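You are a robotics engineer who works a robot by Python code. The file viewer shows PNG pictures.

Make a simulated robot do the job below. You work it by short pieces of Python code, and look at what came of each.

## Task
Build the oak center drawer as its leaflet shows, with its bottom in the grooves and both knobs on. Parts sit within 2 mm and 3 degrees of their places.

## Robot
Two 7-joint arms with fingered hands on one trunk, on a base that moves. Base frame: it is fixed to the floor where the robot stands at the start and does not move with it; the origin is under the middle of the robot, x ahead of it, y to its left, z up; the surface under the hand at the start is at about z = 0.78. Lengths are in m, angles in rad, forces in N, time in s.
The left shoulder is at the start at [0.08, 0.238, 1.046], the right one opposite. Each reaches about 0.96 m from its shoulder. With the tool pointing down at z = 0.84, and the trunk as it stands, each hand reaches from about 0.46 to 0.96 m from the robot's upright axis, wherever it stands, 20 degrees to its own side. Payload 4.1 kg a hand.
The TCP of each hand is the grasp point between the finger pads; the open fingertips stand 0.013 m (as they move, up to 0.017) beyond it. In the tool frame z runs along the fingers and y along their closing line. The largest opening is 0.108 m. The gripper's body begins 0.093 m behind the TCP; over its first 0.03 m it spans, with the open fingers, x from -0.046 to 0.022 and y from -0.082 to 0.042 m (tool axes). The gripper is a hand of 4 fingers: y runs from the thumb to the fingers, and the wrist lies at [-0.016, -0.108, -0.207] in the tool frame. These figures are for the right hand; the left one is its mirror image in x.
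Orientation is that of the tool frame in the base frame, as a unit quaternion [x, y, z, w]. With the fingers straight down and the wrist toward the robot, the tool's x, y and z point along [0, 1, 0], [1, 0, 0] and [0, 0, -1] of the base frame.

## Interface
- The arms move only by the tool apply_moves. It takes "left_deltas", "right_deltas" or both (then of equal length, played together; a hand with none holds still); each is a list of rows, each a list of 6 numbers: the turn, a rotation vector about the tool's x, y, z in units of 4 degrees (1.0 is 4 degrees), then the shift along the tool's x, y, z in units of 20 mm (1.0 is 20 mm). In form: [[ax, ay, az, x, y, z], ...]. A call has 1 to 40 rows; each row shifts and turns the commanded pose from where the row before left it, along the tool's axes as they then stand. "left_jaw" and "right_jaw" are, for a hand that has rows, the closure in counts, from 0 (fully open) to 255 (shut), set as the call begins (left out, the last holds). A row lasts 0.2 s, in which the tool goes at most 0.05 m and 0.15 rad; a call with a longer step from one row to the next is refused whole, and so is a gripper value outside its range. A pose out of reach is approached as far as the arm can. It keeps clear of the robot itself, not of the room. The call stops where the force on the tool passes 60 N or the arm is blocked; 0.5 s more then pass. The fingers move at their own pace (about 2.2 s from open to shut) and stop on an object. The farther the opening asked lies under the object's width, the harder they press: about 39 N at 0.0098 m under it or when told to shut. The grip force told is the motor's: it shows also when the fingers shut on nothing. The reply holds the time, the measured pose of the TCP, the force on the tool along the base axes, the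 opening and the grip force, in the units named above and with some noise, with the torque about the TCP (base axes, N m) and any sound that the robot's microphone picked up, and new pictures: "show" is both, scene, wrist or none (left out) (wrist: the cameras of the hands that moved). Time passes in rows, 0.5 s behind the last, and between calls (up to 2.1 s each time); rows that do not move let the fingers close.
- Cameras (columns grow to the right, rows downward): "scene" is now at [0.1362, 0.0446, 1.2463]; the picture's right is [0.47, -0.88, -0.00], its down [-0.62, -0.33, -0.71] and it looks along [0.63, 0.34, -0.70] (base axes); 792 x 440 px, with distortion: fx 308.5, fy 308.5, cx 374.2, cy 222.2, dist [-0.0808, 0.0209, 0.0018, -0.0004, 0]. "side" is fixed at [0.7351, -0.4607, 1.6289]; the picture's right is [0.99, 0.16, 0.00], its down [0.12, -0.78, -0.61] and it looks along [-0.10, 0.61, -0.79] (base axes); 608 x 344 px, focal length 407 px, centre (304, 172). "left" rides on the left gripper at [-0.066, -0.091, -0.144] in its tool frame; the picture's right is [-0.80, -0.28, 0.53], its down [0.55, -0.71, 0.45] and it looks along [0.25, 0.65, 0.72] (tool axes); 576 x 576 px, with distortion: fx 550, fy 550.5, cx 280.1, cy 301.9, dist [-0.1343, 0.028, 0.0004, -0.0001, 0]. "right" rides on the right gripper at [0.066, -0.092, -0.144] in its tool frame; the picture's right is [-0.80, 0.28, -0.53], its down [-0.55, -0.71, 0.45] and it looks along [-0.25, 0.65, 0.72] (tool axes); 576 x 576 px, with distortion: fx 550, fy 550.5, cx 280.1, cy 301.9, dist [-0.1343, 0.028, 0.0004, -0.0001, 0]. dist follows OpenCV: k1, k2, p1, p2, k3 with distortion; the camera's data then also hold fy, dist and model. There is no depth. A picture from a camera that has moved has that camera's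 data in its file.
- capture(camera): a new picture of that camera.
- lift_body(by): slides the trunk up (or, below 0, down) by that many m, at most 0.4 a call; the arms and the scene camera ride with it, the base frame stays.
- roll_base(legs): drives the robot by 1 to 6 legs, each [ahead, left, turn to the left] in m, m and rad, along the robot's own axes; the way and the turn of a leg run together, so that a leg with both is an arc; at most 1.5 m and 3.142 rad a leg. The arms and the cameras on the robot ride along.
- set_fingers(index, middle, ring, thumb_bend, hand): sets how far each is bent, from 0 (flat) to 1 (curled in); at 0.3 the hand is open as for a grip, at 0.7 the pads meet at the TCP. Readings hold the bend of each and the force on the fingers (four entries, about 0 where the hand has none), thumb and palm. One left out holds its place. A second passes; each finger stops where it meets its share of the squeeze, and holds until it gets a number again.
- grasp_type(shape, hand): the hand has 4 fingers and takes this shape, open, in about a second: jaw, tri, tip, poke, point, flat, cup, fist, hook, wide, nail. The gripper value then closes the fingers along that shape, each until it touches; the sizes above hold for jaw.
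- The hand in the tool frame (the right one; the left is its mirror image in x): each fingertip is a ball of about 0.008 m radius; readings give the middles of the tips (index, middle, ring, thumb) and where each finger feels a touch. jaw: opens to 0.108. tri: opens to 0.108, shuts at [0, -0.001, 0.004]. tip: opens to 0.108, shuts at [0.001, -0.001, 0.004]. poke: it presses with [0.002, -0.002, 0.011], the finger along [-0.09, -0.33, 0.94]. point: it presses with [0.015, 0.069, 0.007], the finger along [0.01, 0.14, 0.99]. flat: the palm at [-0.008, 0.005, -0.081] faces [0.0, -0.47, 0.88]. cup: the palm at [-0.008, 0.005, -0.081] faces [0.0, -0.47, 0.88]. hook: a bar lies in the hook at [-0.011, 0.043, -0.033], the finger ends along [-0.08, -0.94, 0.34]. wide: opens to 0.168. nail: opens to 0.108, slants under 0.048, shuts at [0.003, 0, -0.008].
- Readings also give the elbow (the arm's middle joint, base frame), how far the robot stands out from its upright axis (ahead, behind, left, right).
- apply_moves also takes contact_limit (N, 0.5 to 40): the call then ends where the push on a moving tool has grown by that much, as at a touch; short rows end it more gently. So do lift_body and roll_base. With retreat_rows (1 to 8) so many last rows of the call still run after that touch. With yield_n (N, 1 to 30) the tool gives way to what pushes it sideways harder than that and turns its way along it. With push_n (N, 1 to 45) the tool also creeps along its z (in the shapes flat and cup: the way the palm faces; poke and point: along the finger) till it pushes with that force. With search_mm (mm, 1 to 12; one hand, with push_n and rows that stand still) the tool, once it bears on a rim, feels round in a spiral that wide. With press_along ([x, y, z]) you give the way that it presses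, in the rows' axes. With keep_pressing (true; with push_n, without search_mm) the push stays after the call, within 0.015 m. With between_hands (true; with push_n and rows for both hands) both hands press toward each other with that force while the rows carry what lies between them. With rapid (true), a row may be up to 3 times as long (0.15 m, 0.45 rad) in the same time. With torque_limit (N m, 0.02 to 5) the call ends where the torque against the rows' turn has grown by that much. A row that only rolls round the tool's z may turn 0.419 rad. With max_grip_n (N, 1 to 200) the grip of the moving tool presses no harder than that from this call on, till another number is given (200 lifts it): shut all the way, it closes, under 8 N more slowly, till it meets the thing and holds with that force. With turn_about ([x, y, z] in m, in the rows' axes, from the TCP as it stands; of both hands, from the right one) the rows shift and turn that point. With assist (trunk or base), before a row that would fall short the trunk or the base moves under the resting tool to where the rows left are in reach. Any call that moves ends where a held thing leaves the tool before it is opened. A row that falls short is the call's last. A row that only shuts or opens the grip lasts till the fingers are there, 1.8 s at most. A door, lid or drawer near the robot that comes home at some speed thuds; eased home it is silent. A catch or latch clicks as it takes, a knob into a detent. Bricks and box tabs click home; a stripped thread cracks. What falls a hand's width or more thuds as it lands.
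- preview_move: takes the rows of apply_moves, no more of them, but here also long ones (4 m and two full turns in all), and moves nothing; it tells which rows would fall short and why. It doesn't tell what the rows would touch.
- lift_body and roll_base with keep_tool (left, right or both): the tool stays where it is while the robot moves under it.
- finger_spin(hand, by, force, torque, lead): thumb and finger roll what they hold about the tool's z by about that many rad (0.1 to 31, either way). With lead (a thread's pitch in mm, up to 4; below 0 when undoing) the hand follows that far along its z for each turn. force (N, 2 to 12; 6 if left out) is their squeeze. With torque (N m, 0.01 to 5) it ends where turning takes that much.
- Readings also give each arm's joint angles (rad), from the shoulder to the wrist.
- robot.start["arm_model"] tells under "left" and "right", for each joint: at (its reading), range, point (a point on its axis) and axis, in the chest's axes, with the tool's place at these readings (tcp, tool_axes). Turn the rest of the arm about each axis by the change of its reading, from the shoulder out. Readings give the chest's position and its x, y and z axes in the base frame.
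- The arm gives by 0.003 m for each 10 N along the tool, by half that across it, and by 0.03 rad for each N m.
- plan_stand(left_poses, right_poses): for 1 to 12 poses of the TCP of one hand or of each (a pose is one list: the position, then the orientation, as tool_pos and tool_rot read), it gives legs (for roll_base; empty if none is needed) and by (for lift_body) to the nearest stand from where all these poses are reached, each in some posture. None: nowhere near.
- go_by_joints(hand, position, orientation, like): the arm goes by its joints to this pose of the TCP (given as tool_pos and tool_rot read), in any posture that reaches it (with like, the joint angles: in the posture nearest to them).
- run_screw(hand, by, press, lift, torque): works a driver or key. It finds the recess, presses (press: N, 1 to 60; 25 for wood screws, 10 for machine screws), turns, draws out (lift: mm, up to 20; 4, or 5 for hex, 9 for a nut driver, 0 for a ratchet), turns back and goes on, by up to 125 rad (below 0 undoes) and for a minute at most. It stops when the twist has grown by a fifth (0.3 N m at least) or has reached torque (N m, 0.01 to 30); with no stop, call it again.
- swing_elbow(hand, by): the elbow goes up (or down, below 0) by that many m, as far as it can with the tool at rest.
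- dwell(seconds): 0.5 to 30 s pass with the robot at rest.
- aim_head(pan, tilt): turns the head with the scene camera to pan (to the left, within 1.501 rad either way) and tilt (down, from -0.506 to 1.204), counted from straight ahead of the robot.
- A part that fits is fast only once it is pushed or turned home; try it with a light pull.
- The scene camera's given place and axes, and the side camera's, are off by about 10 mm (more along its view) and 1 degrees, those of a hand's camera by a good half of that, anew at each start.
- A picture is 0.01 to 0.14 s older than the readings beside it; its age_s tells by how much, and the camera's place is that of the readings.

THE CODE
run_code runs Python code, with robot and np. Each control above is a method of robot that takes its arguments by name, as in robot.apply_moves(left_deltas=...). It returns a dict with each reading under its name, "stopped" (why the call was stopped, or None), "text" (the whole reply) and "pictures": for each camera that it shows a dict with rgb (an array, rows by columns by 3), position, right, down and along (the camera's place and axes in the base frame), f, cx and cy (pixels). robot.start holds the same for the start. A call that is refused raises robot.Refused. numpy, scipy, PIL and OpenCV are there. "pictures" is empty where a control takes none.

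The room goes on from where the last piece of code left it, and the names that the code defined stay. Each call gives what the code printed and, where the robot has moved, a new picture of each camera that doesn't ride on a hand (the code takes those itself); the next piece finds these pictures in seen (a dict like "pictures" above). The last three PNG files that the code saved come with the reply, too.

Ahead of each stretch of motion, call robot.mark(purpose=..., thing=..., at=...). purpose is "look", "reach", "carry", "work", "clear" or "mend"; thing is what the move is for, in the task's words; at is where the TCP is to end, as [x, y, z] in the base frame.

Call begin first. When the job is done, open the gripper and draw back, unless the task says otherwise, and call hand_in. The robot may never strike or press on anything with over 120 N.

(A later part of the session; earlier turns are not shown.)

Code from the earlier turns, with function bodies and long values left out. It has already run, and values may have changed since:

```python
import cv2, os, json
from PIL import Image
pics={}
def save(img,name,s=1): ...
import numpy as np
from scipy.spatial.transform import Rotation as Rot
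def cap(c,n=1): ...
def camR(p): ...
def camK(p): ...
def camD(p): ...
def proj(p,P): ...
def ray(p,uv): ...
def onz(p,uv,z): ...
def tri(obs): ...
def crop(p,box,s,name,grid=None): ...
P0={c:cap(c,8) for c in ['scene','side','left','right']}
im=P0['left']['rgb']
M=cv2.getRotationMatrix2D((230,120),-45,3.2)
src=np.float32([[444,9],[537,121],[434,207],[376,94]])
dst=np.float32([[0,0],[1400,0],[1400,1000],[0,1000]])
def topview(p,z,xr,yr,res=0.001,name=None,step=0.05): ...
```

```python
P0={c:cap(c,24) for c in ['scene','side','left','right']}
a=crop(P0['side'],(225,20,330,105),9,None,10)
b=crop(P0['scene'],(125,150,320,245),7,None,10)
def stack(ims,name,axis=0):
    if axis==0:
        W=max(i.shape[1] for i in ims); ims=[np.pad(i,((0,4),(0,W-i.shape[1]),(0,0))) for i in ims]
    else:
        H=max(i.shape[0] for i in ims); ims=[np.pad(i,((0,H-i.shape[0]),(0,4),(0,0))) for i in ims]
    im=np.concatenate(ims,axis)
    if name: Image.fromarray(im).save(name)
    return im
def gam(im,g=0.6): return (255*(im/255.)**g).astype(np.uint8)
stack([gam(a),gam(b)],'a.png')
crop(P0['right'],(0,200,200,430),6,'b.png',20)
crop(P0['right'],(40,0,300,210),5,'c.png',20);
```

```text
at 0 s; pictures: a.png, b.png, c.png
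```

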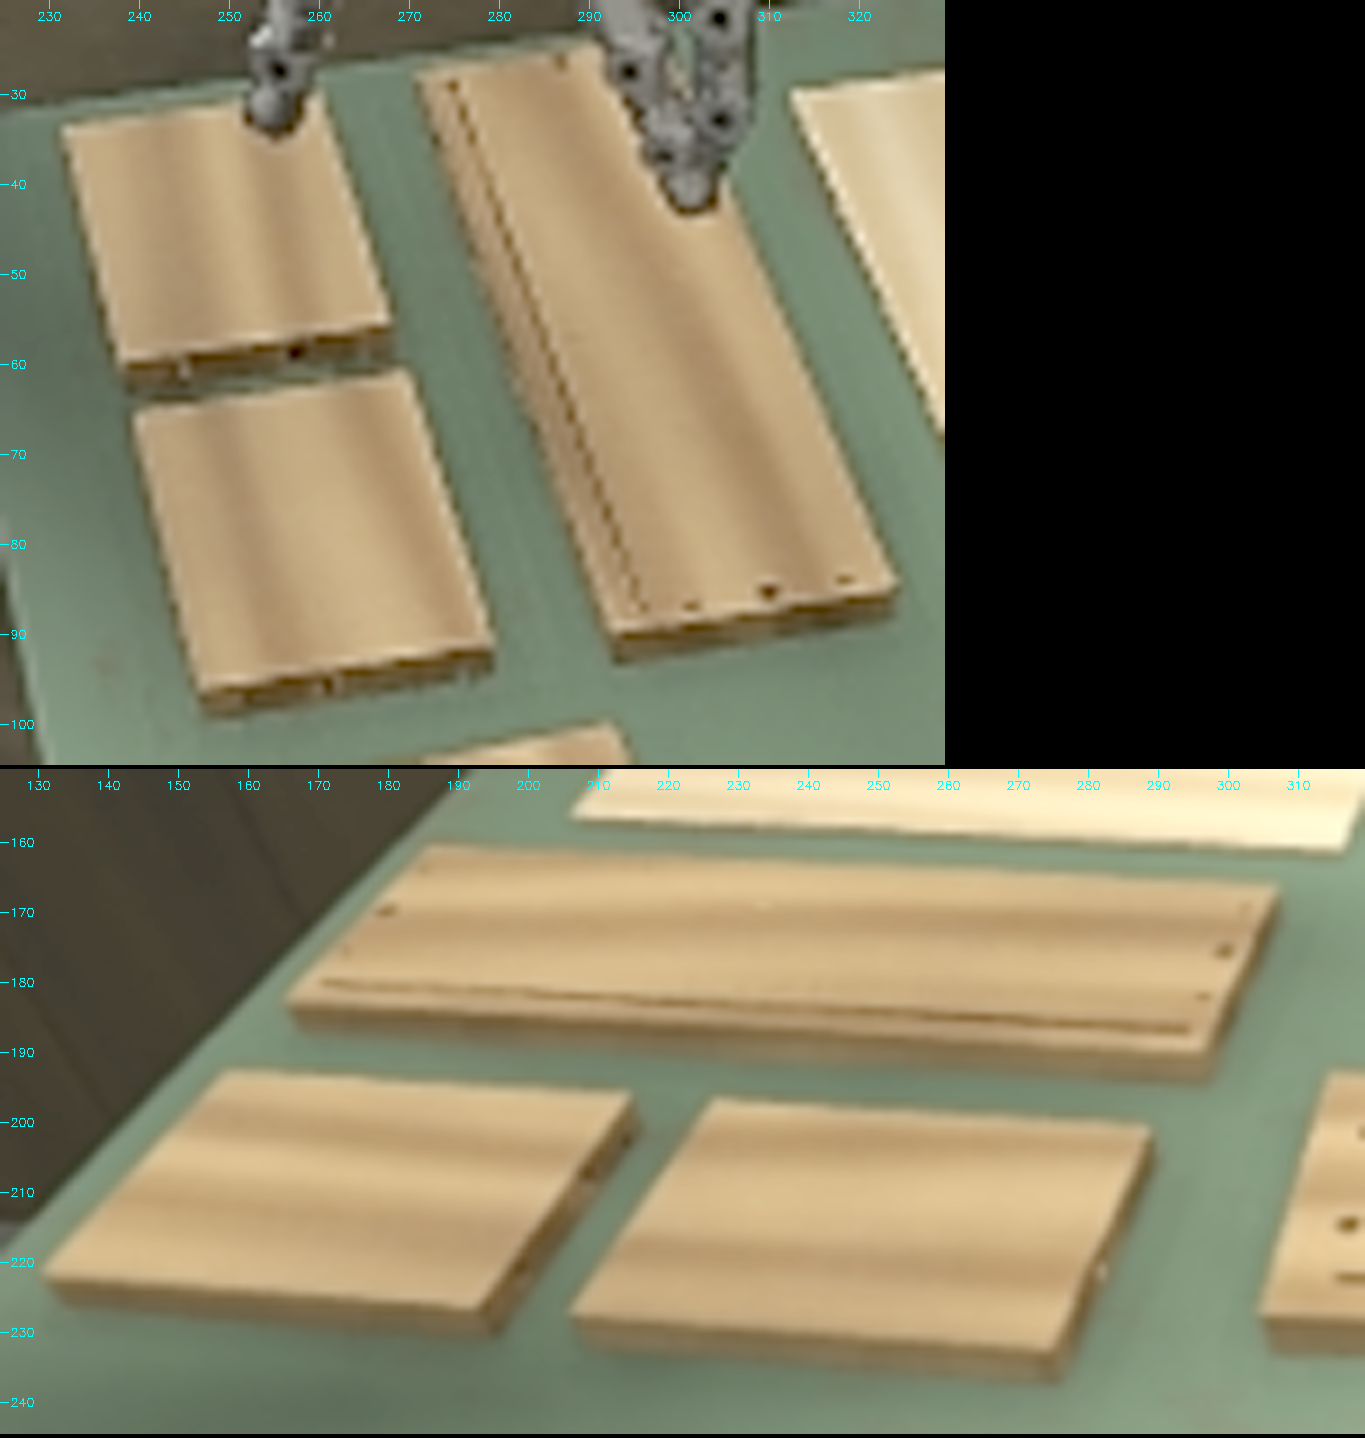

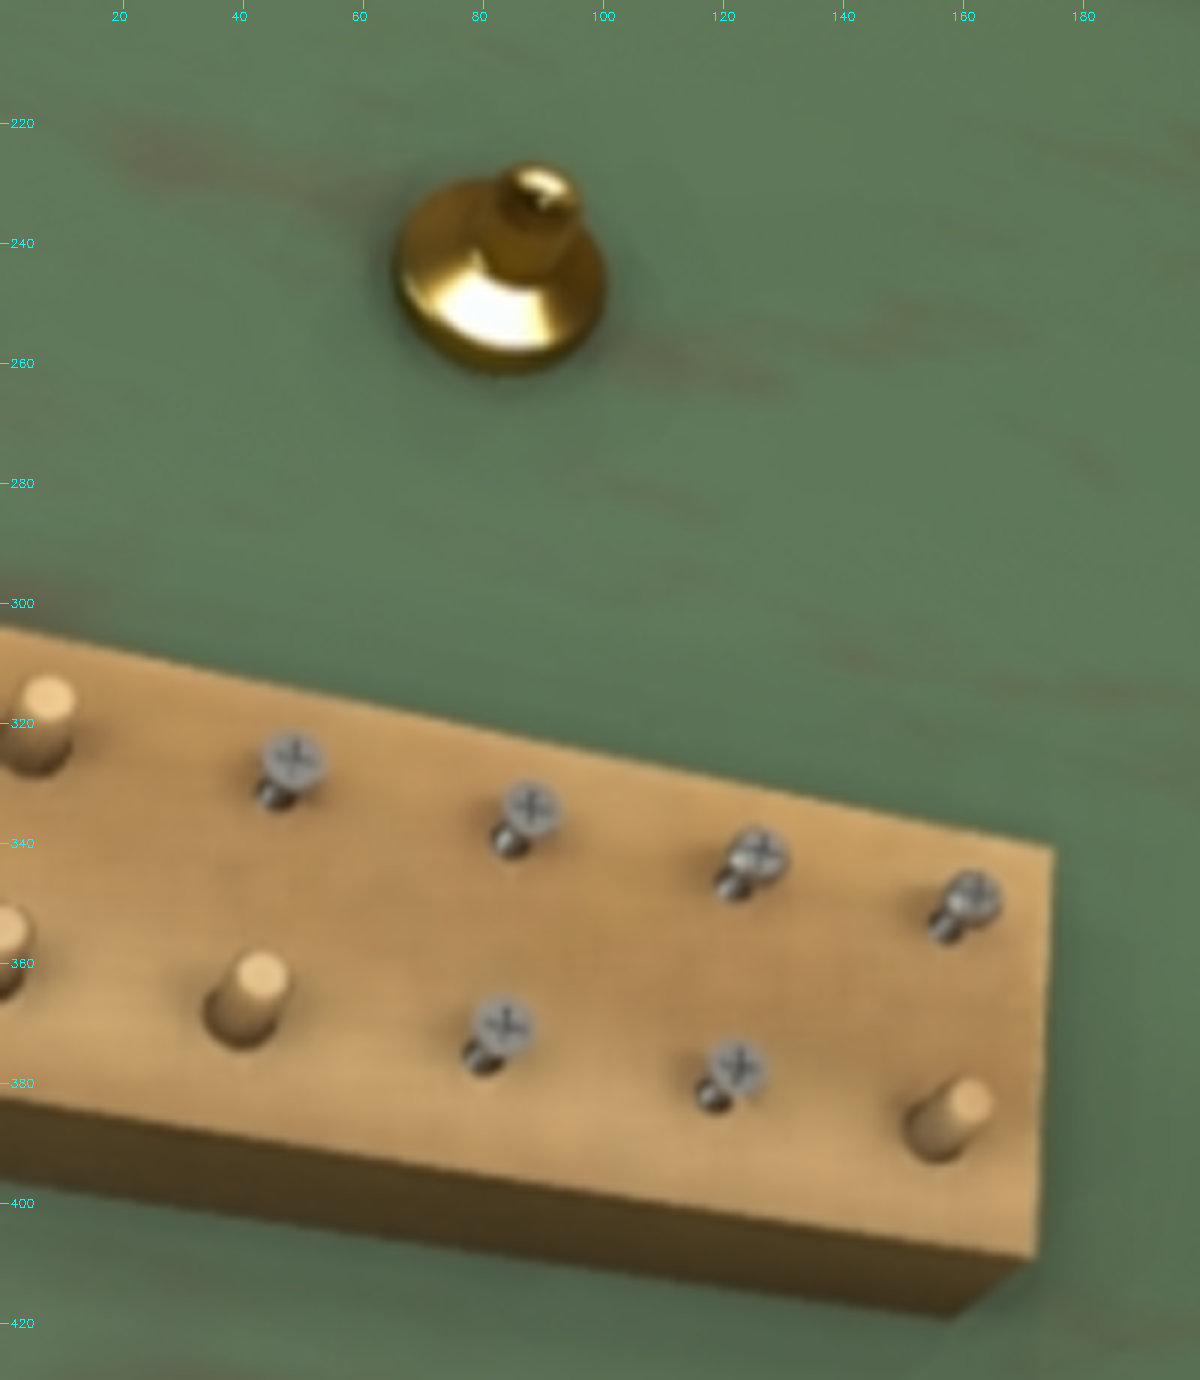

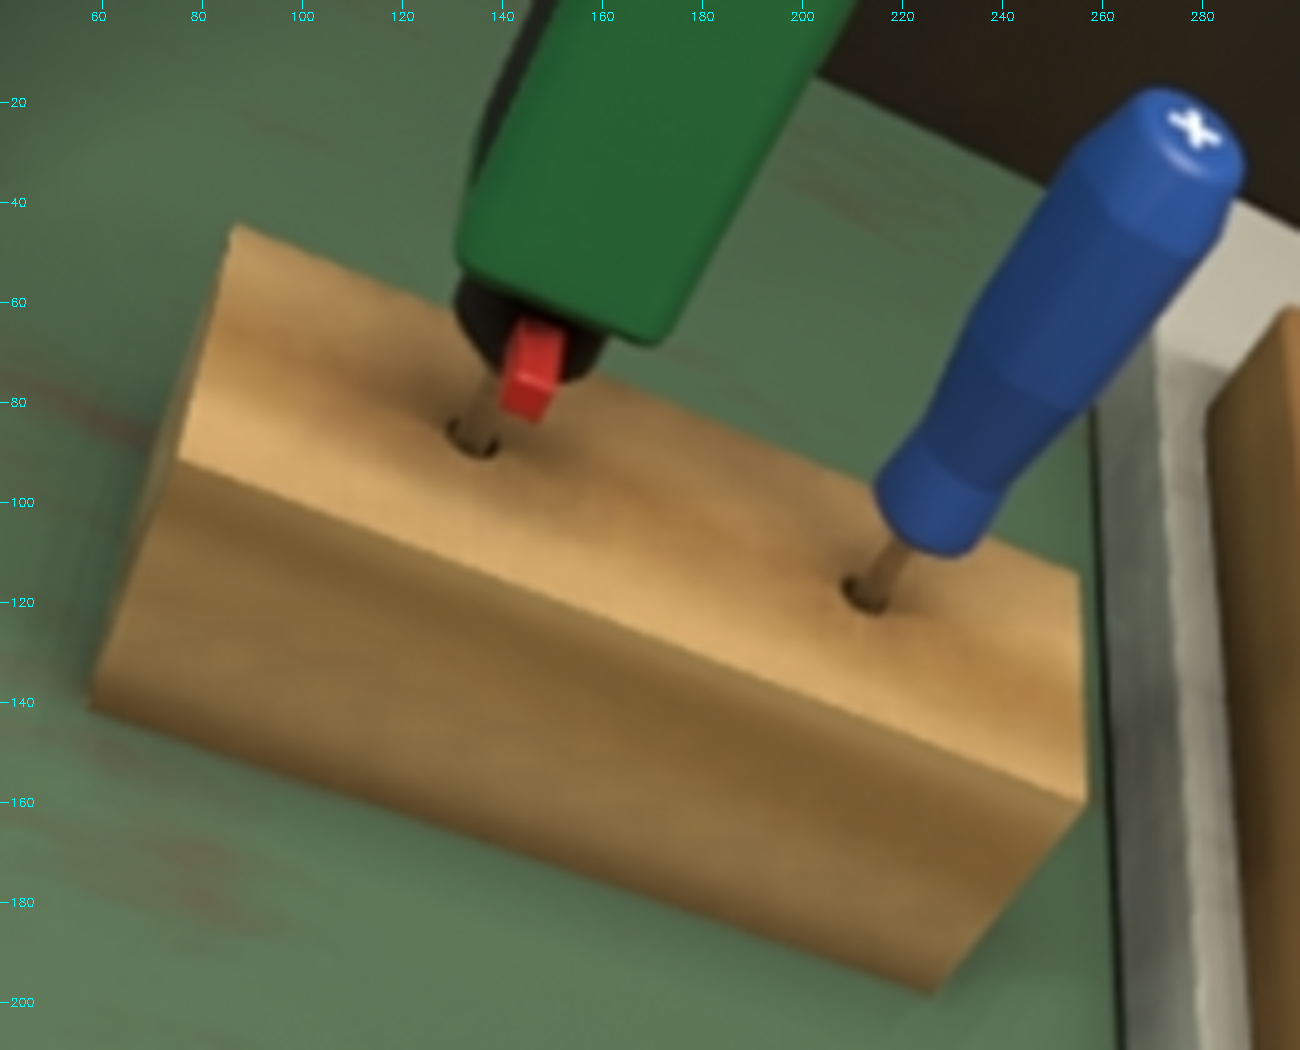

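```python
AM=robot.start['arm_model']
def fk(hand,q,full=False):
    m=AM[hand]; R=np.eye(3); t=np.zeros(3); pts=[];axs=[]
    for i in range(7):
        a=np.array(m['axis'][i]); a=a/np.linalg.norm(a); p=np.array(m['point'][i])
        pts.append(R@p+t); axs.append(R@a)
        Ri=Rot.from_rotvec(a*(q[i]-m['at'][i])).as_matrix()
        t=R@(p-Ri@p)+t; R=R@Ri
    P=R@np.array(m['tcp'])+t; Rt=R@np.array(m['tool_axes']).T
    return (P,Rt,np.array(pts),np.array(axs)) if full else (P,Rt)
for h in ['left','right']:
    P,Rt,pts,axs=fk(h,robot.start[h+'_joint angles'],True)
    C=np.array(robot.start['chest axes']).T
    print(h,C@P+robot.start['chest position'],robot.start[h+'_tool_pos'])
    print(fk(h,np.zeros(7),True)[2:], )
crop(P0['left'],(200,300,576,576),4,'a.png',20)
crop(P0['scene'],(490,70,640,260),7,'b.png',10)
crop(P0['side'],(280,185,500,325),7,'c.png',10);
```

```text
left [0.5223 0.4221 1.0197] [0.5247, 0.4234, 1.0155]
(array([[ 0.0663,  0.1647,  0.0007],
       [ 0.0663,  0.2384,  0.0007],
       [ 0.0666,  0.2385, -0.1141],
       [ 0.0991,  0.2387, -0.382 ],
       [ 0.068 ,  0.2387, -0.4878],
       [ 0.0688,  0.3041, -0.7122],
       [ 0.069 ,  0.3042, -0.7672]]), array([[ 0.0011, -0.9551, -0.2964],
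       [ 1.    , -0.    ,  0.0035],
       [-0.0034, -0.0008,  1.    ],
       [ 0.    , -1.    , -0.0008],
       [-0.0036, -0.0008,  1.    ],
       [-0.    , -1.    , -0.0008],
       [-0.0036, -0.0008,  1.    ]]))
right [ 0.607  -0.1695  1.068 ] [0.6093, -0.1678, 1.0638]
(array([[ 0.0663, -0.1666,  0.0004],
       [ 0.0663, -0.2402,  0.0004],
       [ 0.0667, -0.2401, -0.1145],
       [ 0.0992, -0.2398, -0.3824],
       [ 0.068 , -0.2398, -0.4882],
       [ 0.0689, -0.3048, -0.7127],
       [ 0.0691, -0.3047, -0.7678]]), array([[-0.0011, -0.9556,  0.2947],
       [-1.    ,  0.0001, -0.0036],
       [ 0.0036,  0.0008, -1.    ],
       [-0.0001, -1.    , -0.0008],
       [ 0.0036,  0.0008, -1.    ],
       [-0.    , -1.    , -0.0008],
       [ 0.0035,  0.0008, -1.    ]]))
at 0 s; pictures: a.png, b.png, c.png
```

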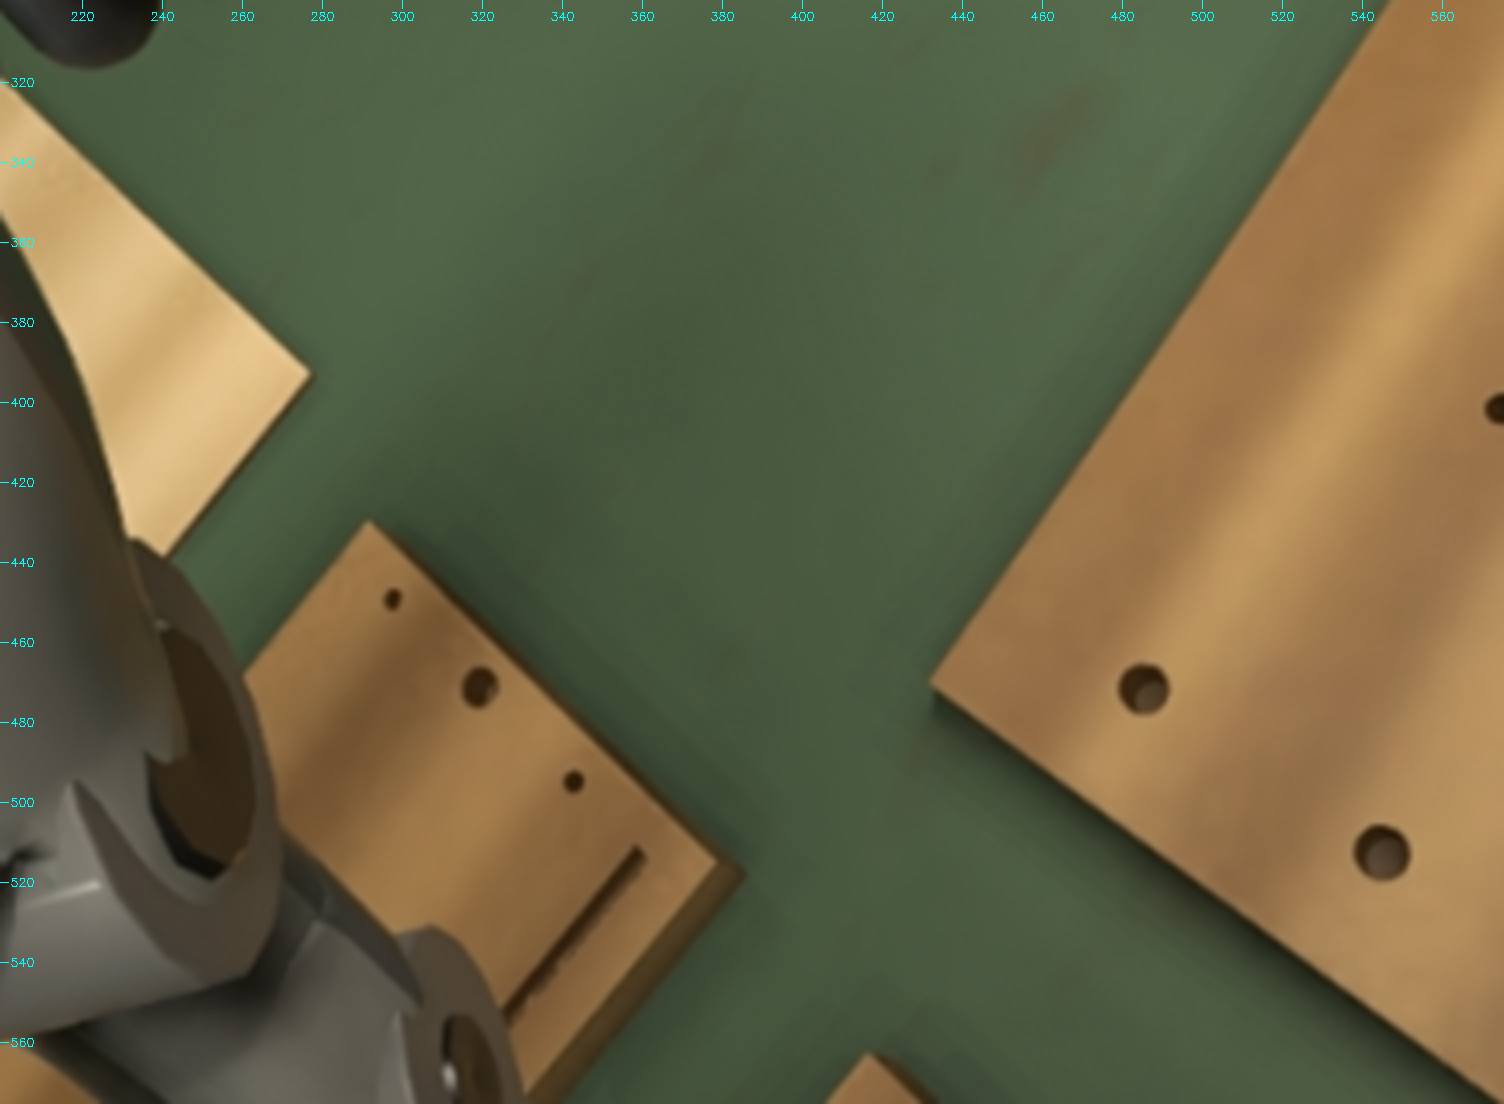

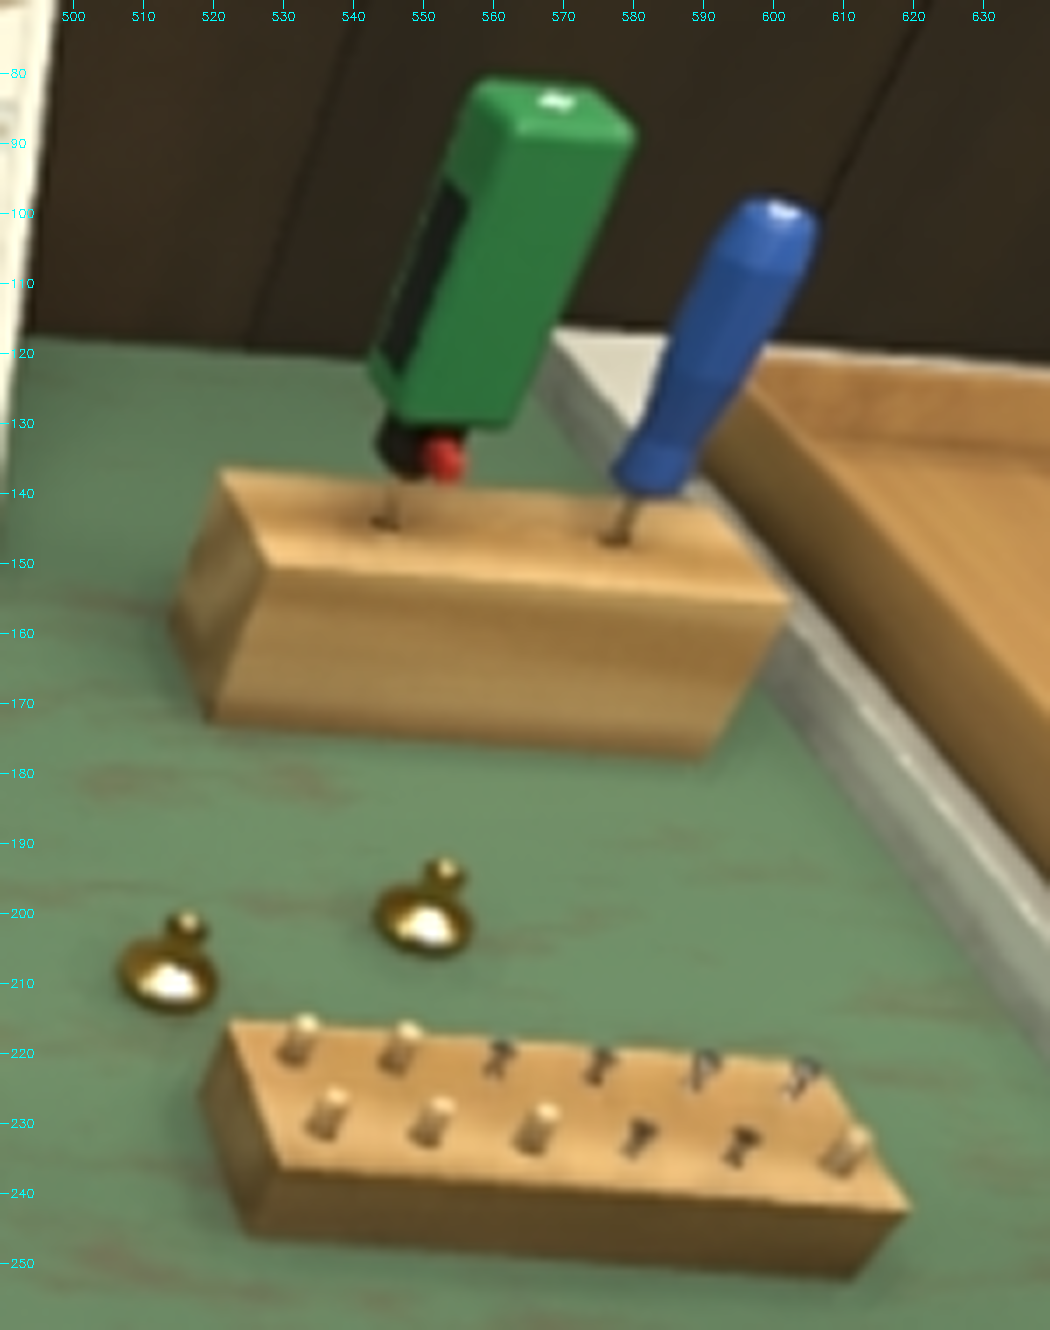

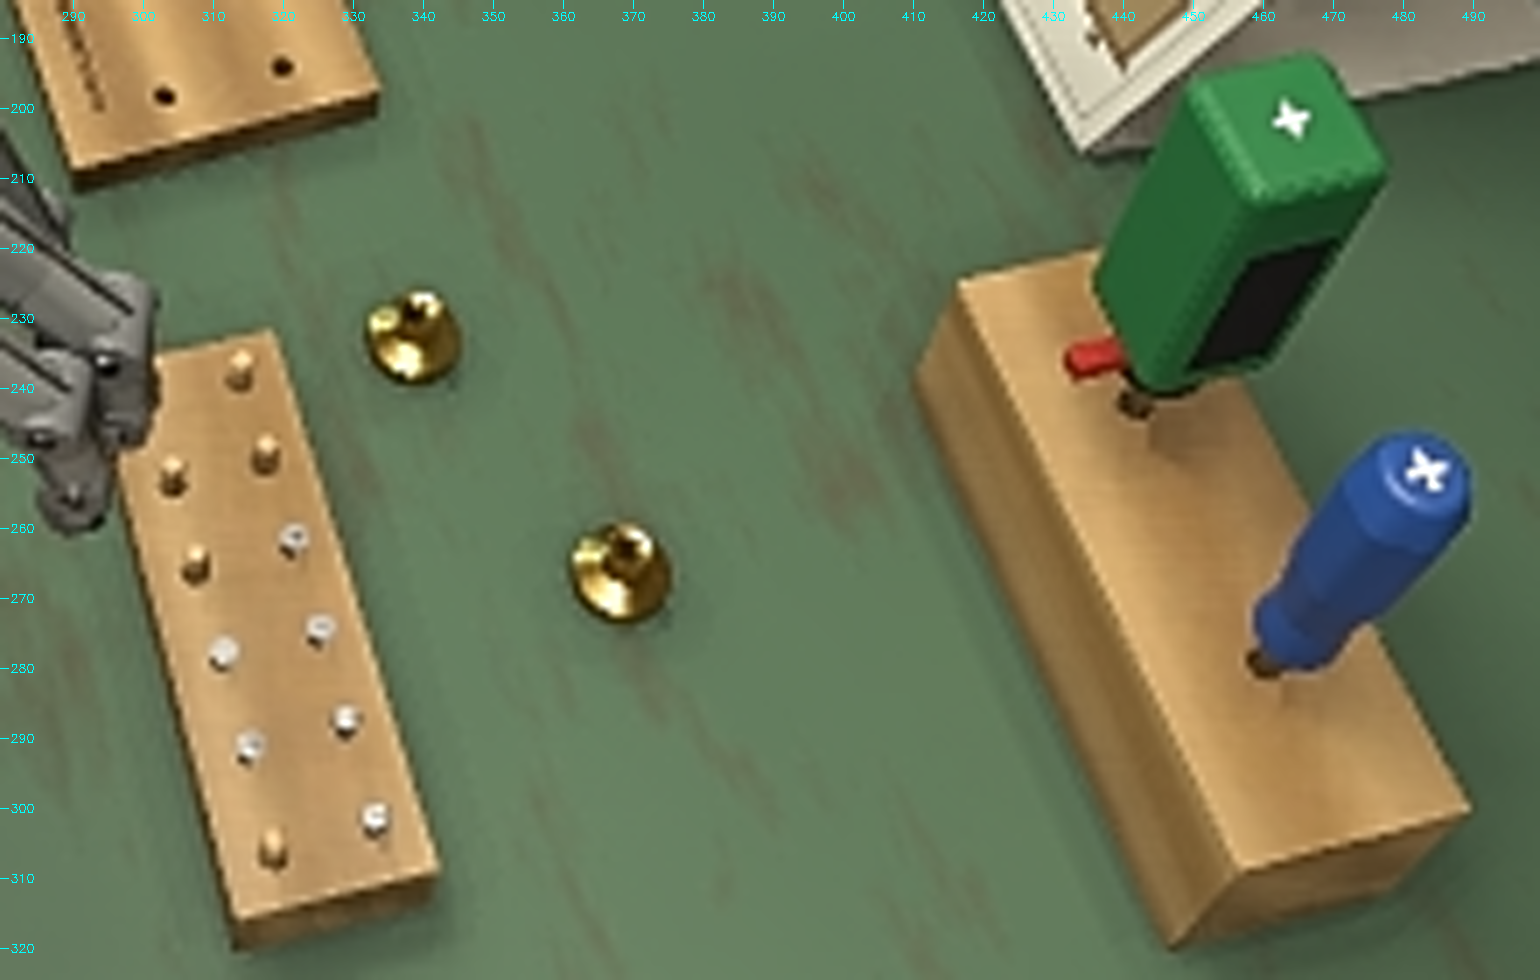

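```python
from scipy.optimize import least_squares
OBS=[]   # (pic, pointname, uv, sigma)
def addobs(p,x0,y0,s,d,sig=0.5,dy=0,dx=0):
    for k,(X,Y) in d.items(): OBS.append((p,k,np.array([x0+(X-dx+0.5)/s-0.5,y0+(Y-dy+0.5)/s-0.5]),sig))
addobs(P0['left'],200,300,4,dict(bot_nr=(312,374),bk_fr=(368,520),bk_nr=(716,861),bk_nr_b=(746,874),bk_sRf=(392,599),bk_dR=(480,687),bk_sRn=(573,781),fr_fl=(929,682),FL1=(1144,689),FL2=(1382,852),KL=(1500,408),B_fr=(868,1052)))
addobs(P0['scene'],490,70,7,dict(drv=(556,101),blue=(783,210),st_fl=(221,468),st_nl=(270,565),st_nr=(790,602),st_nl_b=(208,722),st_nr_b=(708,760),st_h1=(385,524),st_h2=(615,541),bl_fl=(229,1021),bl_nl=(283,1166),bl_nr=(911,1209),bl_nr_b=(852,1280),f0=(307,1023),f1=(408,1031),n0=(337,1098),n1=(442,1106),n2=(547,1113),n5=(858,1136)))
addobs(P0['side'],280,185,7,dict(drv=(1291,119),blue=(1426,470),st_nl=(958,284),st_nr=(1240,872),st_fr=(1471,808),st_nr_b=(1171,950),st_nl_b=(912,380),st_h1=(1134,403),st_h2=(1264,663),bl_fl=(272,329),bl_fr=(441,868),bl_nr=(235,921),bl_nr_b=(235,953),f0=(241,361),f1=(267,445),n1=(173,467),n2=(196,555),n5=(274,841),f2=(295,538),f3=(321,628),f4=(346,718),f5=(376,816),n3=(225,651),n4=(250,745),FR1=(283,66),FR2=(165,96),fr_fr=(380,88),fr_nr=(76,170)))
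addobs(P0['right'],0,200,6,dict(f1=(49,698),n2=(262,975),n5=(971,1100),f2=(295,760),f3=(531,808),f4=(759,855),f5=(973,897),n3=(505,1025),n4=(737,1067),bl_fr=(1055,849),bl_nr=(1035,1257),bl_nr_b=(953,1320)))
addobs(P0['right'],40,0,5,dict(st_fl=(233,223),st_nl=(179,457),st_nr=(1088,803),st_fr=(1079,573),st_nl_b=(88,710),st_nr_b=(933,995),st_h1=(473,437),st_h2=(866,594),blue=(1195,128)))
addobs(P0['side'],225,20,9,dict(bk_dR=(769,592),bk_sRf=(845,580),bk_sRn=(691,606),bk_fr=(899,582),bk_nr=(609,632),bk_nl=(415,73),A_nl=(62,128),A_nr=(120,364),A_fr=(392,323),B_nl=(135,410),B_fl=(408,369),B_fr=(494,645),B_nr=(200,693),bot_nl=(790,91),fr_fl=(611,720),bk_nr_b=(615,664)))
addobs(P0['scene'],125,150,7,dict(bk_fl=(425,845),bk_fr=(1281,886),bk_nl=(286,999),bk_nr=(1203,1050),bk_dR=(1224,950),bk_dL=(386,910),A_fl=(222,1071),A_fr=(636,1093),A_nr=(484,1310),A_nl=(42,1272),B_fl=(711,1097),B_fr=(1155,1128),B_nr=(1055,1351),B_nl=(568,1312),bot_nl=(571,817),bot_nr=(1345,852)),dy=769)
addobs(P0['scene'],100,110,3,dict(fr_fl=(644,250),fr_fr=(1124,264),fr_nr=(1154,371),fr_nl=(615,353),bot_fl=(391,59),bot_fr=(686,70),tb_nl=(6,401)),0.7)
addobs(P0['side'],210,0,4,dict(fr_nl=(185,433),bot_fl=(582,97),bot_nr=(518,355),tb_nl=(23,135),tb_fl=(738,38)),0.7)
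def blob(p,uv,r=4,it=3):
    g=p['rgb'].astype(float).sum(2); uv=np.array(uv,float)
    for _ in range(it):
        x0,y0=int(round(uv[0])),int(round(uv[1])); R=int(np.ceil(r))+3
        yy,xx=np.mgrid[max(0,y0-R):min(g.shape[0],y0+R+1),max(0,x0-R):min(g.shape[1],x0+R+1)]; G=g[yy,xx]; d=np.hypot(xx-uv[0],yy-uv[1])
        bg=np.median(G[(d>r)&(d<=r+3)]); lo=G[d<=r].min()
        w=np.clip((bg-G)/(bg-lo)-0.2,0,0.4)*(d<=r)
        uv=np.array([(w*xx).sum(),(w*yy).sum()])/w.sum()
    return uv
for k,uv in dict(FL1=(320.5,201.3),FL2=(317.2,214.5),KL=(350,209),KR=(437.7,211.7),FR1=(467.5,206.3),FR2=(471.3,219.3)).items(): OBS.append((P0['scene'],k,blob(P0['scene'],uv,3),0.3))
for k,uv in dict(FL1=(284.5,106.3),FL2=(270.3,109.2),KL=(283,123.5),KR=(302.8,174.8)).items(): OBS.append((P0['side'],k,blob(P0['side'],uv,3),0.3))
CAL={c:np.zeros(6) for c in ['scene','side','left','right']}
def corr(p,c=None):
    c=CAL[p['name']] if c is None else c
    R=camR(p); q=dict(p); Rn=R@Rot.from_rotvec(c[:3]).as_matrix()
    q['position']=p['position']+R@c[3:6]; q['right'],q['down'],q['along']=Rn.T
    return q
GROUPS={'table':['st_nl_b','st_nr_b','bl_nr_b','bk_nr_b','tb_nl','tb_fl'],
 'front':['FL1','FL2','KL','KR','FR1','FR2','fr_fl','fr_fr','fr_nl','fr_nr'],
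 'back':['bk_fl','bk_fr','bk_nl','bk_nr','bk_dR','bk_dL','bk_sRf','bk_sRn'],
 'sides':['A_fl','A_fr','A_nl','A_nr','B_fl','B_fr','B_nl','B_nr'],'bot':['bot_fl','bot_fr','bot_nl','bot_nr'],
 'stand':['st_fl','st_fr','st_nl','st_nr','st_h1','st_h2'],'block':['bl_fl','bl_fr','bl_nl','bl_nr'],'dow':['f0','f1','n0','n1','n2','n5'],'ws':['f2','f3','n3','n4'],'ms':['f4','f5']}
PT={}
FIX=[]  # (pic, X world, uv, sigma)
def BA(verbose=True,zprior=(0.78,0.005),extra=None):
    names=sorted({o[1] for o in OBS}); cams=list(CAL); gs=list(GROUPS)
    for n in names:
        if n not in PT:
            ob=[(corr(o[0]),o[2]) for o in OBS if o[1]==n]
            PT[n]=tri(ob)[0] if len(ob)>1 else onz(ob[0][0],ob[0][1],0.79)[0]
    ix={n:i for i,n in enumerate(names)}
    byp={}
    for o in OBS: byp.setdefault(id(o[0]),[]).append(o)
    pk=list(byp)
    x0=np.r_[np.concatenate([CAL[c] for c in cams]),np.concatenate([PT[n] for n in names]),[np.mean([PT[n][2] for n in GROUPS[g] if n in PT]) for g in gs],np.zeros(6*len(pk))]
    def un(x): return x[:24].reshape(4,6),x[24:24+3*len(names)].reshape(-1,3),x[24+3*len(names):24+3*len(names)+len(gs)],x[24+3*len(names)+len(gs):].reshape(-1,6)
    def f(x):
        C,X,Z,E=un(x); r=[]
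        for j,k in enumerate(pk):
            os_=byp[k]; p=os_[0][0]; q=corr(p,C[cams.index(p['name'])]+E[j])
            r.append(((proj(q,X[[ix[o[1]] for o in os_]])-np.array([o[2] for o in os_]))/np.array([[o[3]] for o in os_])).ravel())
            r.append(E[j]/(np.r_[[0.0007]*3,[0.0003]*3] if p['name']!='side' else 1e-5))
        for p,Xw,uv,s in FIX: r.append((proj(corr(p,C[cams.index(p['name'])]),Xw)[0]-uv)/s)
        for i,c in enumerate(cams):
            k=1 if c in('scene','side') else 0.6
            r.append(C[i]/(k*np.r_[[0.012]*3,0.007,0.007,0.012]))
        for i,g in enumerate(gs): r.append([(X[ix[n],2]-Z[i])/0.0003 for n in GROUPS[g] if n in ix])
        r.append([(Z[0]-zprior[0])/zprior[1]])
        if extra: r.append(extra(lambda n:X[ix[n]],dict(zip(gs,Z))))
        return np.concatenate(r)
    s=least_squares(f,x0,x_scale=0.001,loss='soft_l1',f_scale=2,max_nfev=30)
    C,X,Z,E=un(s.x)
    for i,c in enumerate(cams): CAL[c]=C[i].copy()
    for n in names: PT[n]=X[ix[n]].copy()
    global ZG; ZG=dict(zip(gs,Z))
    if verbose:
        print('cost',s.cost,len(s.fun)); print({g:round(z,4) for g,z in ZG.items()})
        for c in cams: print(c,np.degrees(CAL[c][:3]),CAL[c][3:]*1000)
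        for j,k in enumerate(pk):
            for o in byp[k]:
                e=proj(corr(o[0],CAL[o[0]['name']]+E[j]),PT[o[1]])[0]-o[2]
                if np.hypot(*e)>2.5*o[3]: print('res',o[0]['name'],o[1],e)
    return s
BA();
d=PT['bot_nr']-PT['bot_nl']; print(np.degrees(np.arctan2(d[0],-d[1])))
d=PT['st_nr']-PT['st_nl']; print(np.degrees(np.arctan2(d[0],-d[1])))
d=PT['tb_fl']-PT['tb_nl']; print(np.degrees(np.arctan2(d[1],d[0])))
for n in sorted(PT): print(n,PT[n])
```

```text
cost 15.487483187607285 375
{'table': np.float64(0.782), 'front': np.float64(0.7993), 'back': np.float64(0.7966), 'sides': np.float64(0.7961), 'bot': np.float64(0.7819), 'stand': np.float64(0.8513), 'block': np.float64(0.813), 'dow': np.float64(0.8258), 'ws': np.float64(0.8215), 'ms': np.float64(0.8236)}
scene [ 0.5112 -0.2438 -0.6842] [-0.3033  1.5851  5.8818]
side [-0.5354 -0.0103 -0.1024] [ 1.1746 -3.2245  3.4227]
left [0.077  0.0955 0.1068] [-0.9598  1.1934  3.1595]
right [-0.3385 -0.1593  0.008 ] [2.3504 2.0116 1.5787]
23.35742720325763
23.36536664313279
22.591305731042645
A_fl [0.3811 0.7706 0.7961]
A_fr [0.4422 0.6299 0.7961]
A_nl [0.2906 0.7287 0.7961]
A_nr [0.3495 0.5894 0.7961]
B_fl [0.4531 0.6054 0.7961]
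B_fr [0.5121 0.4654 0.7961]
B_nl [0.3614 0.5655 0.7961]
B_nr [0.4205 0.4253 0.7961]
FL1 [0.541  0.399  0.7994]
FL2 [0.5026 0.38   0.7993]
FR1 [0.6845 0.1082 0.7993]
FR2 [0.6459 0.089  0.7993]
KL [0.5513 0.3291 0.7993]
KR [0.6357 0.1596 0.7994]
bk_dL [0.4711 0.8035 0.7966]
bk_dR [0.5999 0.5058 0.7966]
bk_fl [0.5073 0.8292 0.7966]
bk_fr [0.6426 0.5157 0.7966]
bk_nl [0.4173 0.7864 0.7966]
bk_nr [0.5507 0.4764 0.7966]
bk_nr_b [0.5509 0.4769 0.782 ]
bk_sRf [0.6249 0.5165 0.7966]
bk_sRn [0.5754 0.4952 0.7966]
bl_fl [ 0.6964 -0.0038  0.813 ]
bl_fr [ 0.768  -0.1692  0.813 ]
bl_nl [ 0.6414 -0.0278  0.813 ]
bl_nr [ 0.7125 -0.1926  0.813 ]
bl_nr_b [ 0.7129 -0.1926  0.782 ]
blue [ 0.9948 -0.0881  0.9771]
bot_fl [0.7086 0.882  0.7819]
bot_fr [0.8361 0.5868 0.7819]
bot_nl [0.5616 0.818  0.7819]
bot_nr [0.689  0.5229 0.7819]
drv [ 0.9591 -0.0072  1.0066]
f0 [ 0.6893 -0.0233  0.8258]
f1 [ 0.7011 -0.051   0.8258]
f2 [ 0.7137 -0.0784  0.8215]
f3 [ 0.7254 -0.1058  0.8215]
f4 [ 0.7361 -0.1335  0.8236]
f5 [ 0.7479 -0.1608  0.8236]
fr_fl [0.5591 0.4294 0.7994]
fr_fr [0.7202 0.1039 0.7994]
fr_nl [0.4593 0.3799 0.7993]
fr_nr [0.6207 0.0546 0.7993]
n0 [ 0.6616 -0.0354  0.8258]
n1 [ 0.6735 -0.063   0.8258]
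n2 [ 0.6853 -0.0903  0.8258]
n3 [ 0.6981 -0.1177  0.8215]
n4 [ 0.7096 -0.145   0.8215]
n5 [ 0.7206 -0.173   0.8258]
st_fl [0.9709 0.0545 0.8513]
st_fr [ 1.047  -0.1202  0.8513]
st_h1 [ 0.9603 -0.0078  0.8513]
st_h2 [ 0.9938 -0.0862  0.8514]
st_nl [0.9073 0.0262 0.8512]
st_nl_b [0.9071 0.0261 0.782 ]
st_nr [ 0.9825 -0.148   0.8512]
st_nr_b [ 0.9823 -0.1481  0.7819]
tb_fl [0.8459 1.0002 0.782 ]
tb_nl [0.2254 0.742  0.782 ]
at 0 s; pictures: none, as the robot has not moved
```

```python
TH=np.radians(23.36)
U=np.array([np.sin(TH),-np.cos(TH),0]); V=np.array([np.cos(TH),np.sin(TH),0]); Z=np.array([0,0,1.])
TB=np.c_[U,V,Z]
def W(*p):
    p=np.array(p[0] if len(p)==1 else p,float); return p@TB.T
def T(P): return np.array(P,float)@TB
for n in sorted(PT): print(n,T(PT[n]),end='; ')
print()
def Rz(d): return Rot.from_euler('z',d,degrees=True).as_matrix()
def Ru(d): return Rot.from_euler('x',d,degrees=True).as_matrix()
def Rv(d): return Rot.from_euler('y',d,degrees=True).as_matrix()
DOWN=np.array([[-1,0,0],[0,1,0],[0,0,-1.]]).T   # tool axes in bench frame, yaw 0
def RD(yaw=0): return Rz(yaw)@DOWN
# chest frame: x ahead, y left.  bench->chest for robot at (u0,v0), turned by hd from square, chest height cz
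def tochest(p,R,st):
    u0,v0,hd,cz=st
    Cb=Rz(hd)@np.array([[0,1,0],[-1,0,0],[0,0,1.]]).T
    return Cb.T@(np.array(p)-np.array([u0,v0,cz]))-np.array([0.005,0,0]),Cb.T@R,Cb
AMn={h:dict(ax=np.array(AM[h]['axis'])/np.linalg.norm(AM[h]['axis'],axis=1,keepdims=True),pt=np.array(AM[h]['point']),at=np.array(AM[h]['at']),rg=np.array(AM[h]['range']),tcp=np.array(AM[h]['tcp']),Rt=Rot.from_matrix(np.array(AM[h]['tool_axes']).T).as_matrix()) for h in AM}
def fk(hand,q):
    m=AMn[hand]; Rs=Rot.from_rotvec(m['ax']*(q-m['at'])[:,None]).as_matrix(); R=np.eye(3); t=np.zeros(3); pts=np.zeros((7,3)); axs=np.zeros((7,3))
    for i in range(7):
        p=m['pt'][i]; pts[i]=R@p+t; axs[i]=R@m['ax'][i]; t=R@(p-Rs[i]@p)+t; R=R@Rs[i]
    return R@m['tcp']+t,R@m['Rt'],pts,axs
def ik(hand,p,R,q0,it=60,mar=0.05,cen=0.05):
    rg=AMn[hand]['rg']; q=np.array(q0,float); mid=rg.mean(1); hw=(rg[:,1]-rg[:,0])/2
    for k in range(it):
        P,Rt,pts,axs=fk(hand,q)
        e=np.r_[p-P,0.3*Rot.from_matrix(R@Rt.T).as_rotvec()]
        if np.linalg.norm(e)<3e-4 and k>3: break
        J=np.r_[np.cross(axs,P-pts).T,0.3*axs.T]
        w=np.clip(1-((q-mid)/hw)**6,0.02,1); Jw=J*w
        Ji=w[:,None]*Jw.T@np.linalg.inv(Jw@Jw.T+1e-4*np.eye(6))
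        g=-cen*((q-mid)/hw)**3*(k<it-15)
        dq=Ji@e+g-Ji@(J@g); dq*=min(1,0.4/max(1e-9,np.abs(dq).max()))
        q=np.clip(q+dq,rg[:,0]+mar,rg[:,1]-mar)
    return q,np.linalg.norm(e)
q0={h:np.array(robot.start[h+'_joint angles']) for h in ['left','right']}
for h,pos in [('left',(-0.45,0.6,0.80)),('left',(-0.1,0.63,0.83)),('right',(0.0,0.63,0.83)),('right',(0.2,0.63,0.83))]:
  for st in [(0,0.0,0,1.044),(0,0.05,0,1.25)]:
    print(h,pos,st)
    for sg in [1,-1]:
        p,R,_=tochest(pos,RD(0),st); q,e=ik(h,p,R,q0[h],150)
        if sg==1: print('  yaw0',q.round(2),round(e,4))
        for y in range(0,200,5):
            p,R,_=tochest(pos,RD(sg*y),st); q2,e=ik(h,p,R,q)
            if e>2e-3: break
            q=q2
        print('  ',sg*y,q.round(2))
```

```text
A_fl [-0.5563  0.6554  0.7961]; A_fr [-0.4029  0.6557  0.7961]; A_nl [-0.5537  0.5557  0.7961]; A_nr [-0.4025  0.5546  0.7961]; B_fl [-0.3761  0.656   0.7961]; B_fr [-0.2242  0.6546  0.7961]; B_nl [-0.3759  0.556   0.7961]; B_nr [-0.2237  0.5546  0.7961]; FL1 [-0.1518  0.6548  0.7994]; FL2 [-0.1496  0.6121  0.7993]; FR1 [0.1721 0.6713 0.7993]; FR2 [0.1744 0.6282 0.7993]; KL [-0.0836  0.6366  0.7993]; KR [0.1055 0.6469 0.7994]; bk_dL [-0.5508  0.7511  0.7966]; bk_dR [-0.2264  0.7513  0.7966]; bk_fl [-0.56    0.7945  0.7966]; bk_fr [-0.2186  0.7944  0.7966]; bk_nl [-0.5565  0.6949  0.7966]; bk_nr [-0.219   0.6944  0.7966]; bk_nr_b [-0.2194  0.6948  0.782 ]; bk_sRf [-0.2264  0.7785  0.7966]; bk_sRn [-0.2265  0.7246  0.7966]; bl_fl [0.2796 0.6378 0.813 ]; bl_fr [0.4599 0.638  0.813 ]; bl_nl [0.2799 0.5777 0.813 ]; bl_nr [0.4594 0.5777 0.813 ]; bl_nr_b [0.4595 0.5781 0.782 ]; blue [0.4754 0.8784 0.9771]; bot_fl [-0.5287  1.0002  0.7819]; bot_fr [-0.2072  1.0002  0.7819]; bot_nl [-0.5283  0.8399  0.7819]; bot_nr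 [-0.2069  0.8399  0.7819]; drv [0.3869 0.8776 1.0066]; f0 [0.2947 0.6236 0.8258]; f1 [0.3248 0.6235 0.8258]; f2 [0.355  0.624  0.8215]; f3 [0.3848 0.624  0.8215]; f4 [0.4144 0.6228 0.8236]; f5 [0.4442 0.6229 0.8236]; fr_fl [-0.1725  0.6835  0.7994]; fr_fr [0.1902 0.7024 0.7994]; fr_nl [-0.1666  0.5722  0.7993]; fr_nr [0.196  0.5915 0.7993]; n0 [0.2948 0.5933 0.8258]; n1 [0.3248 0.5933 0.8258]; n2 [0.3546 0.5933 0.8258]; n3 [0.3848 0.5942 0.8215]; n4 [0.4145 0.5939 0.8215]; n5 [0.4445 0.593  0.8258]; st_fl [0.335  0.9129 0.8513]; st_fr [0.5255 0.9135 0.8513]; st_h1 [0.3879 0.8785 0.8513]; st_h2 [0.4732 0.8781 0.8514]; st_nl [0.3357 0.8433 0.8512]; st_nl_b [0.3358 0.8431 0.782 ]; st_nr [0.5254 0.8433 0.8512]; st_nr_b [0.5255 0.8431 0.7819]; tb_fl [-0.5828  1.1731  0.782 ]; tb_nl [-0.5918  0.5011  0.782 ]; 
left (-0.45, 0.6, 0.8) (0, 0.0, 0, 1.044)
  yaw0 [ 0.31  1.17 -0.22  2.05  0.9  -1.29  0.65] 0.0
   145 [ 1.94  0.89 -2.49  1.53  2.17 -1.39  2.94]
   -195 [ 1.48  1.1  -1.64  1.38  1.96 -1.89 -2.88]
left (-0.45, 0.6, 0.8) (0, 0.05, 0, 1.25)
  yaw0 [ 0.02  0.91 -0.3   1.91  0.54 -1.    0.55] 0.0
   195 [ 1.21  0.1   1.94  0.76 -1.65 -1.79  2.7 ]
   -195 [ 1.02  0.99 -1.43  1.37  1.66 -1.71 -2.83]
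left (-0.1, 0.63, 0.83) (0, 0.0, 0, 1.044)
  yaw0 [ 1.07  0.79 -1.04  2.12  0.71 -1.63  1.4 ] 0.0001
   135 [ 2.13  0.15 -2.5   1.23  2.73 -1.47  2.95]
   -195 [ 1.71  0.5  -1.66  1.17  2.3  -1.83 -2.46]
left (-0.1, 0.63, 0.83) (0, 0.05, 0, 1.25)
  yaw0 [ 0.65  0.64 -1.15  1.99  0.22 -1.45  1.37] 0.0001
   85 [ 1.15  0.47 -1.52  1.73  1.03 -1.94  2.93]
   -195 [ 1.29  0.43 -1.5   1.26  1.9  -1.7  -2.36]
right (0.0, 0.63, 0.83) (0, 0.0, 0, 1.044)
  yaw0 [ 1.35  0.61 -1.07  1.7  -2.28  1.55 -1.87] 0.0001
   55 [ 1.58  0.82 -1.55  1.58 -1.57  0.71 -2.88]
   -195 [ 1.69  0.34 -1.99  0.71 -0.46  1.71  0.76]
right (0.0, 0.63, 0.83) (0, 0.05, 0, 1.25)
  yaw0 [ 1.12  0.53 -1.34  1.7  -2.59  1.36 -1.64] 0.0003
   140 [ 1.76  0.12 -2.52  1.03 -2.81 -1.02 -2.26]
   -195 [ 1.31  0.27 -1.71  0.69 -0.89  1.53  0.79]
right (0.2, 0.63, 0.83) (0, 0.0, 0, 1.044)
  yaw0 [ 1.05  1.04 -0.82  1.87 -2.2   1.41 -2.17] 0.0001
   40 [ 1.46  1.24 -1.54  1.73 -1.57  0.68 -2.91]
   -195 [ 1.65  0.74 -1.99  0.96 -0.63  1.72  0.58]
right (0.2, 0.63, 0.83) (0, 0.05, 0, 1.25)
  yaw0 [ 0.75  0.95 -0.98  1.89 -2.58  1.19 -2.01] 0.0001
   110 [ 1.71  0.61 -2.52  1.35 -2.81 -0.75 -2.23]
   -195 [ 1.25  0.67 -1.73  0.96 -0.96  1.53  0.62]
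at 0 s; pictures: none, as the robot has not moved
```

```python
r=robot.capture(camera='right'); print(r.keys())
ps=np.array([robot.capture(camera='right')['pictures']['right']['position'] for i in range(10)]); print(ps.std(0),ps.mean(0))
try:
    rr=[robot.capture(camera='right') for i in range(10)]
    print(np.std([x['right_tool_pos'] for x in rr],0),np.std([x['right_tool_rot'] for x in rr],0))
except Exception as e: print(e)
def toolpose(r,h): return np.array(r[h+'_tool_pos']),Rot.from_quat(r[h+'_tool_rot']).as_matrix()
def overlay(p,pts,rad=None,s=2,box=None,name=None,col=(255,0,0),lines=None,g=0.75):
    q=corr(p); H,Wd=p['rgb'].shape[:2]; box=box or (0,0,Wd,H)
    im=gam(crop(p,box,s,None,20 if s>=2 else 50),g)
    f=lambda uv:tuple(int(round(16*((uv[i]-box[i]+0.5)*s-0.5))) for i in (0,1))
    for P in pts:
        uv=proj(q,P)[0]; d=(P-q['position'])@q['along']
        if d<0.02 or np.abs(uv).max()>3000: continue
        if rad:
            a=(P-q['position']); a/=np.linalg.norm(a); e1=np.cross(a,q['right']); e1/=np.linalg.norm(e1); e2=np.cross(a,e1)
            for t in np.linspace(0,2*np.pi,24,endpoint=False): cv2.circle(im,f(proj(q,P+rad*(np.cos(t)*e1+np.sin(t)*e2))[0]),14,col,-1,cv2.LINE_AA,4)
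        cv2.circle(im,f(uv),28,col,-1,cv2.LINE_AA,4)
    for a,b in (lines or []):
        L=np.linspace(a,b,30); Q=(L-q['position'])@camR(q); L=L[(Q[:,2]>0.02)&(np.hypot(Q[:,0],Q[:,1])<1.6*Q[:,2])]
        if len(L)>1:
            for uv in proj(q,L): cv2.circle(im,f(uv),12,(0,255,255),-1,cv2.LINE_AA,4)
    if name: Image.fromarray(im).save(name)
    return im
def tips(r,h):
    p,R=toolpose(r,h); return p+np.array(r[h+'_fingertips'])@R.T
S0=robot.start
stack([overlay(P0['left'],tips(S0,'left'),0.008,5,(150,200,320,370)),overlay(P0['right'],tips(S0,'right'),0.008,5,(250,200,420,370))],'a.png',1)
stack([overlay(P0['scene'],tips(S0,'left'),0.008,7,(240,60,340,140)),overlay(P0['scene'],tips(S0,'right'),0.008,7,(670,100,770,200))],'b.png',1)
stack([overlay(P0['side'],tips(S0,'left'),0.008,8,(240,0,330,60)),overlay(P0['side'],tips(S0,'right'),0.008,8,(200,200,310,270))],'c.png',1);
```

```text
dict_keys(['stopped', 'text', 'taken', 'pictures'])
[0. 0. 0.] [ 0.5183 -0.1025  1.2103]
'right_tool_pos'
at 0 s; pictures: a.png, b.png, c.png
```

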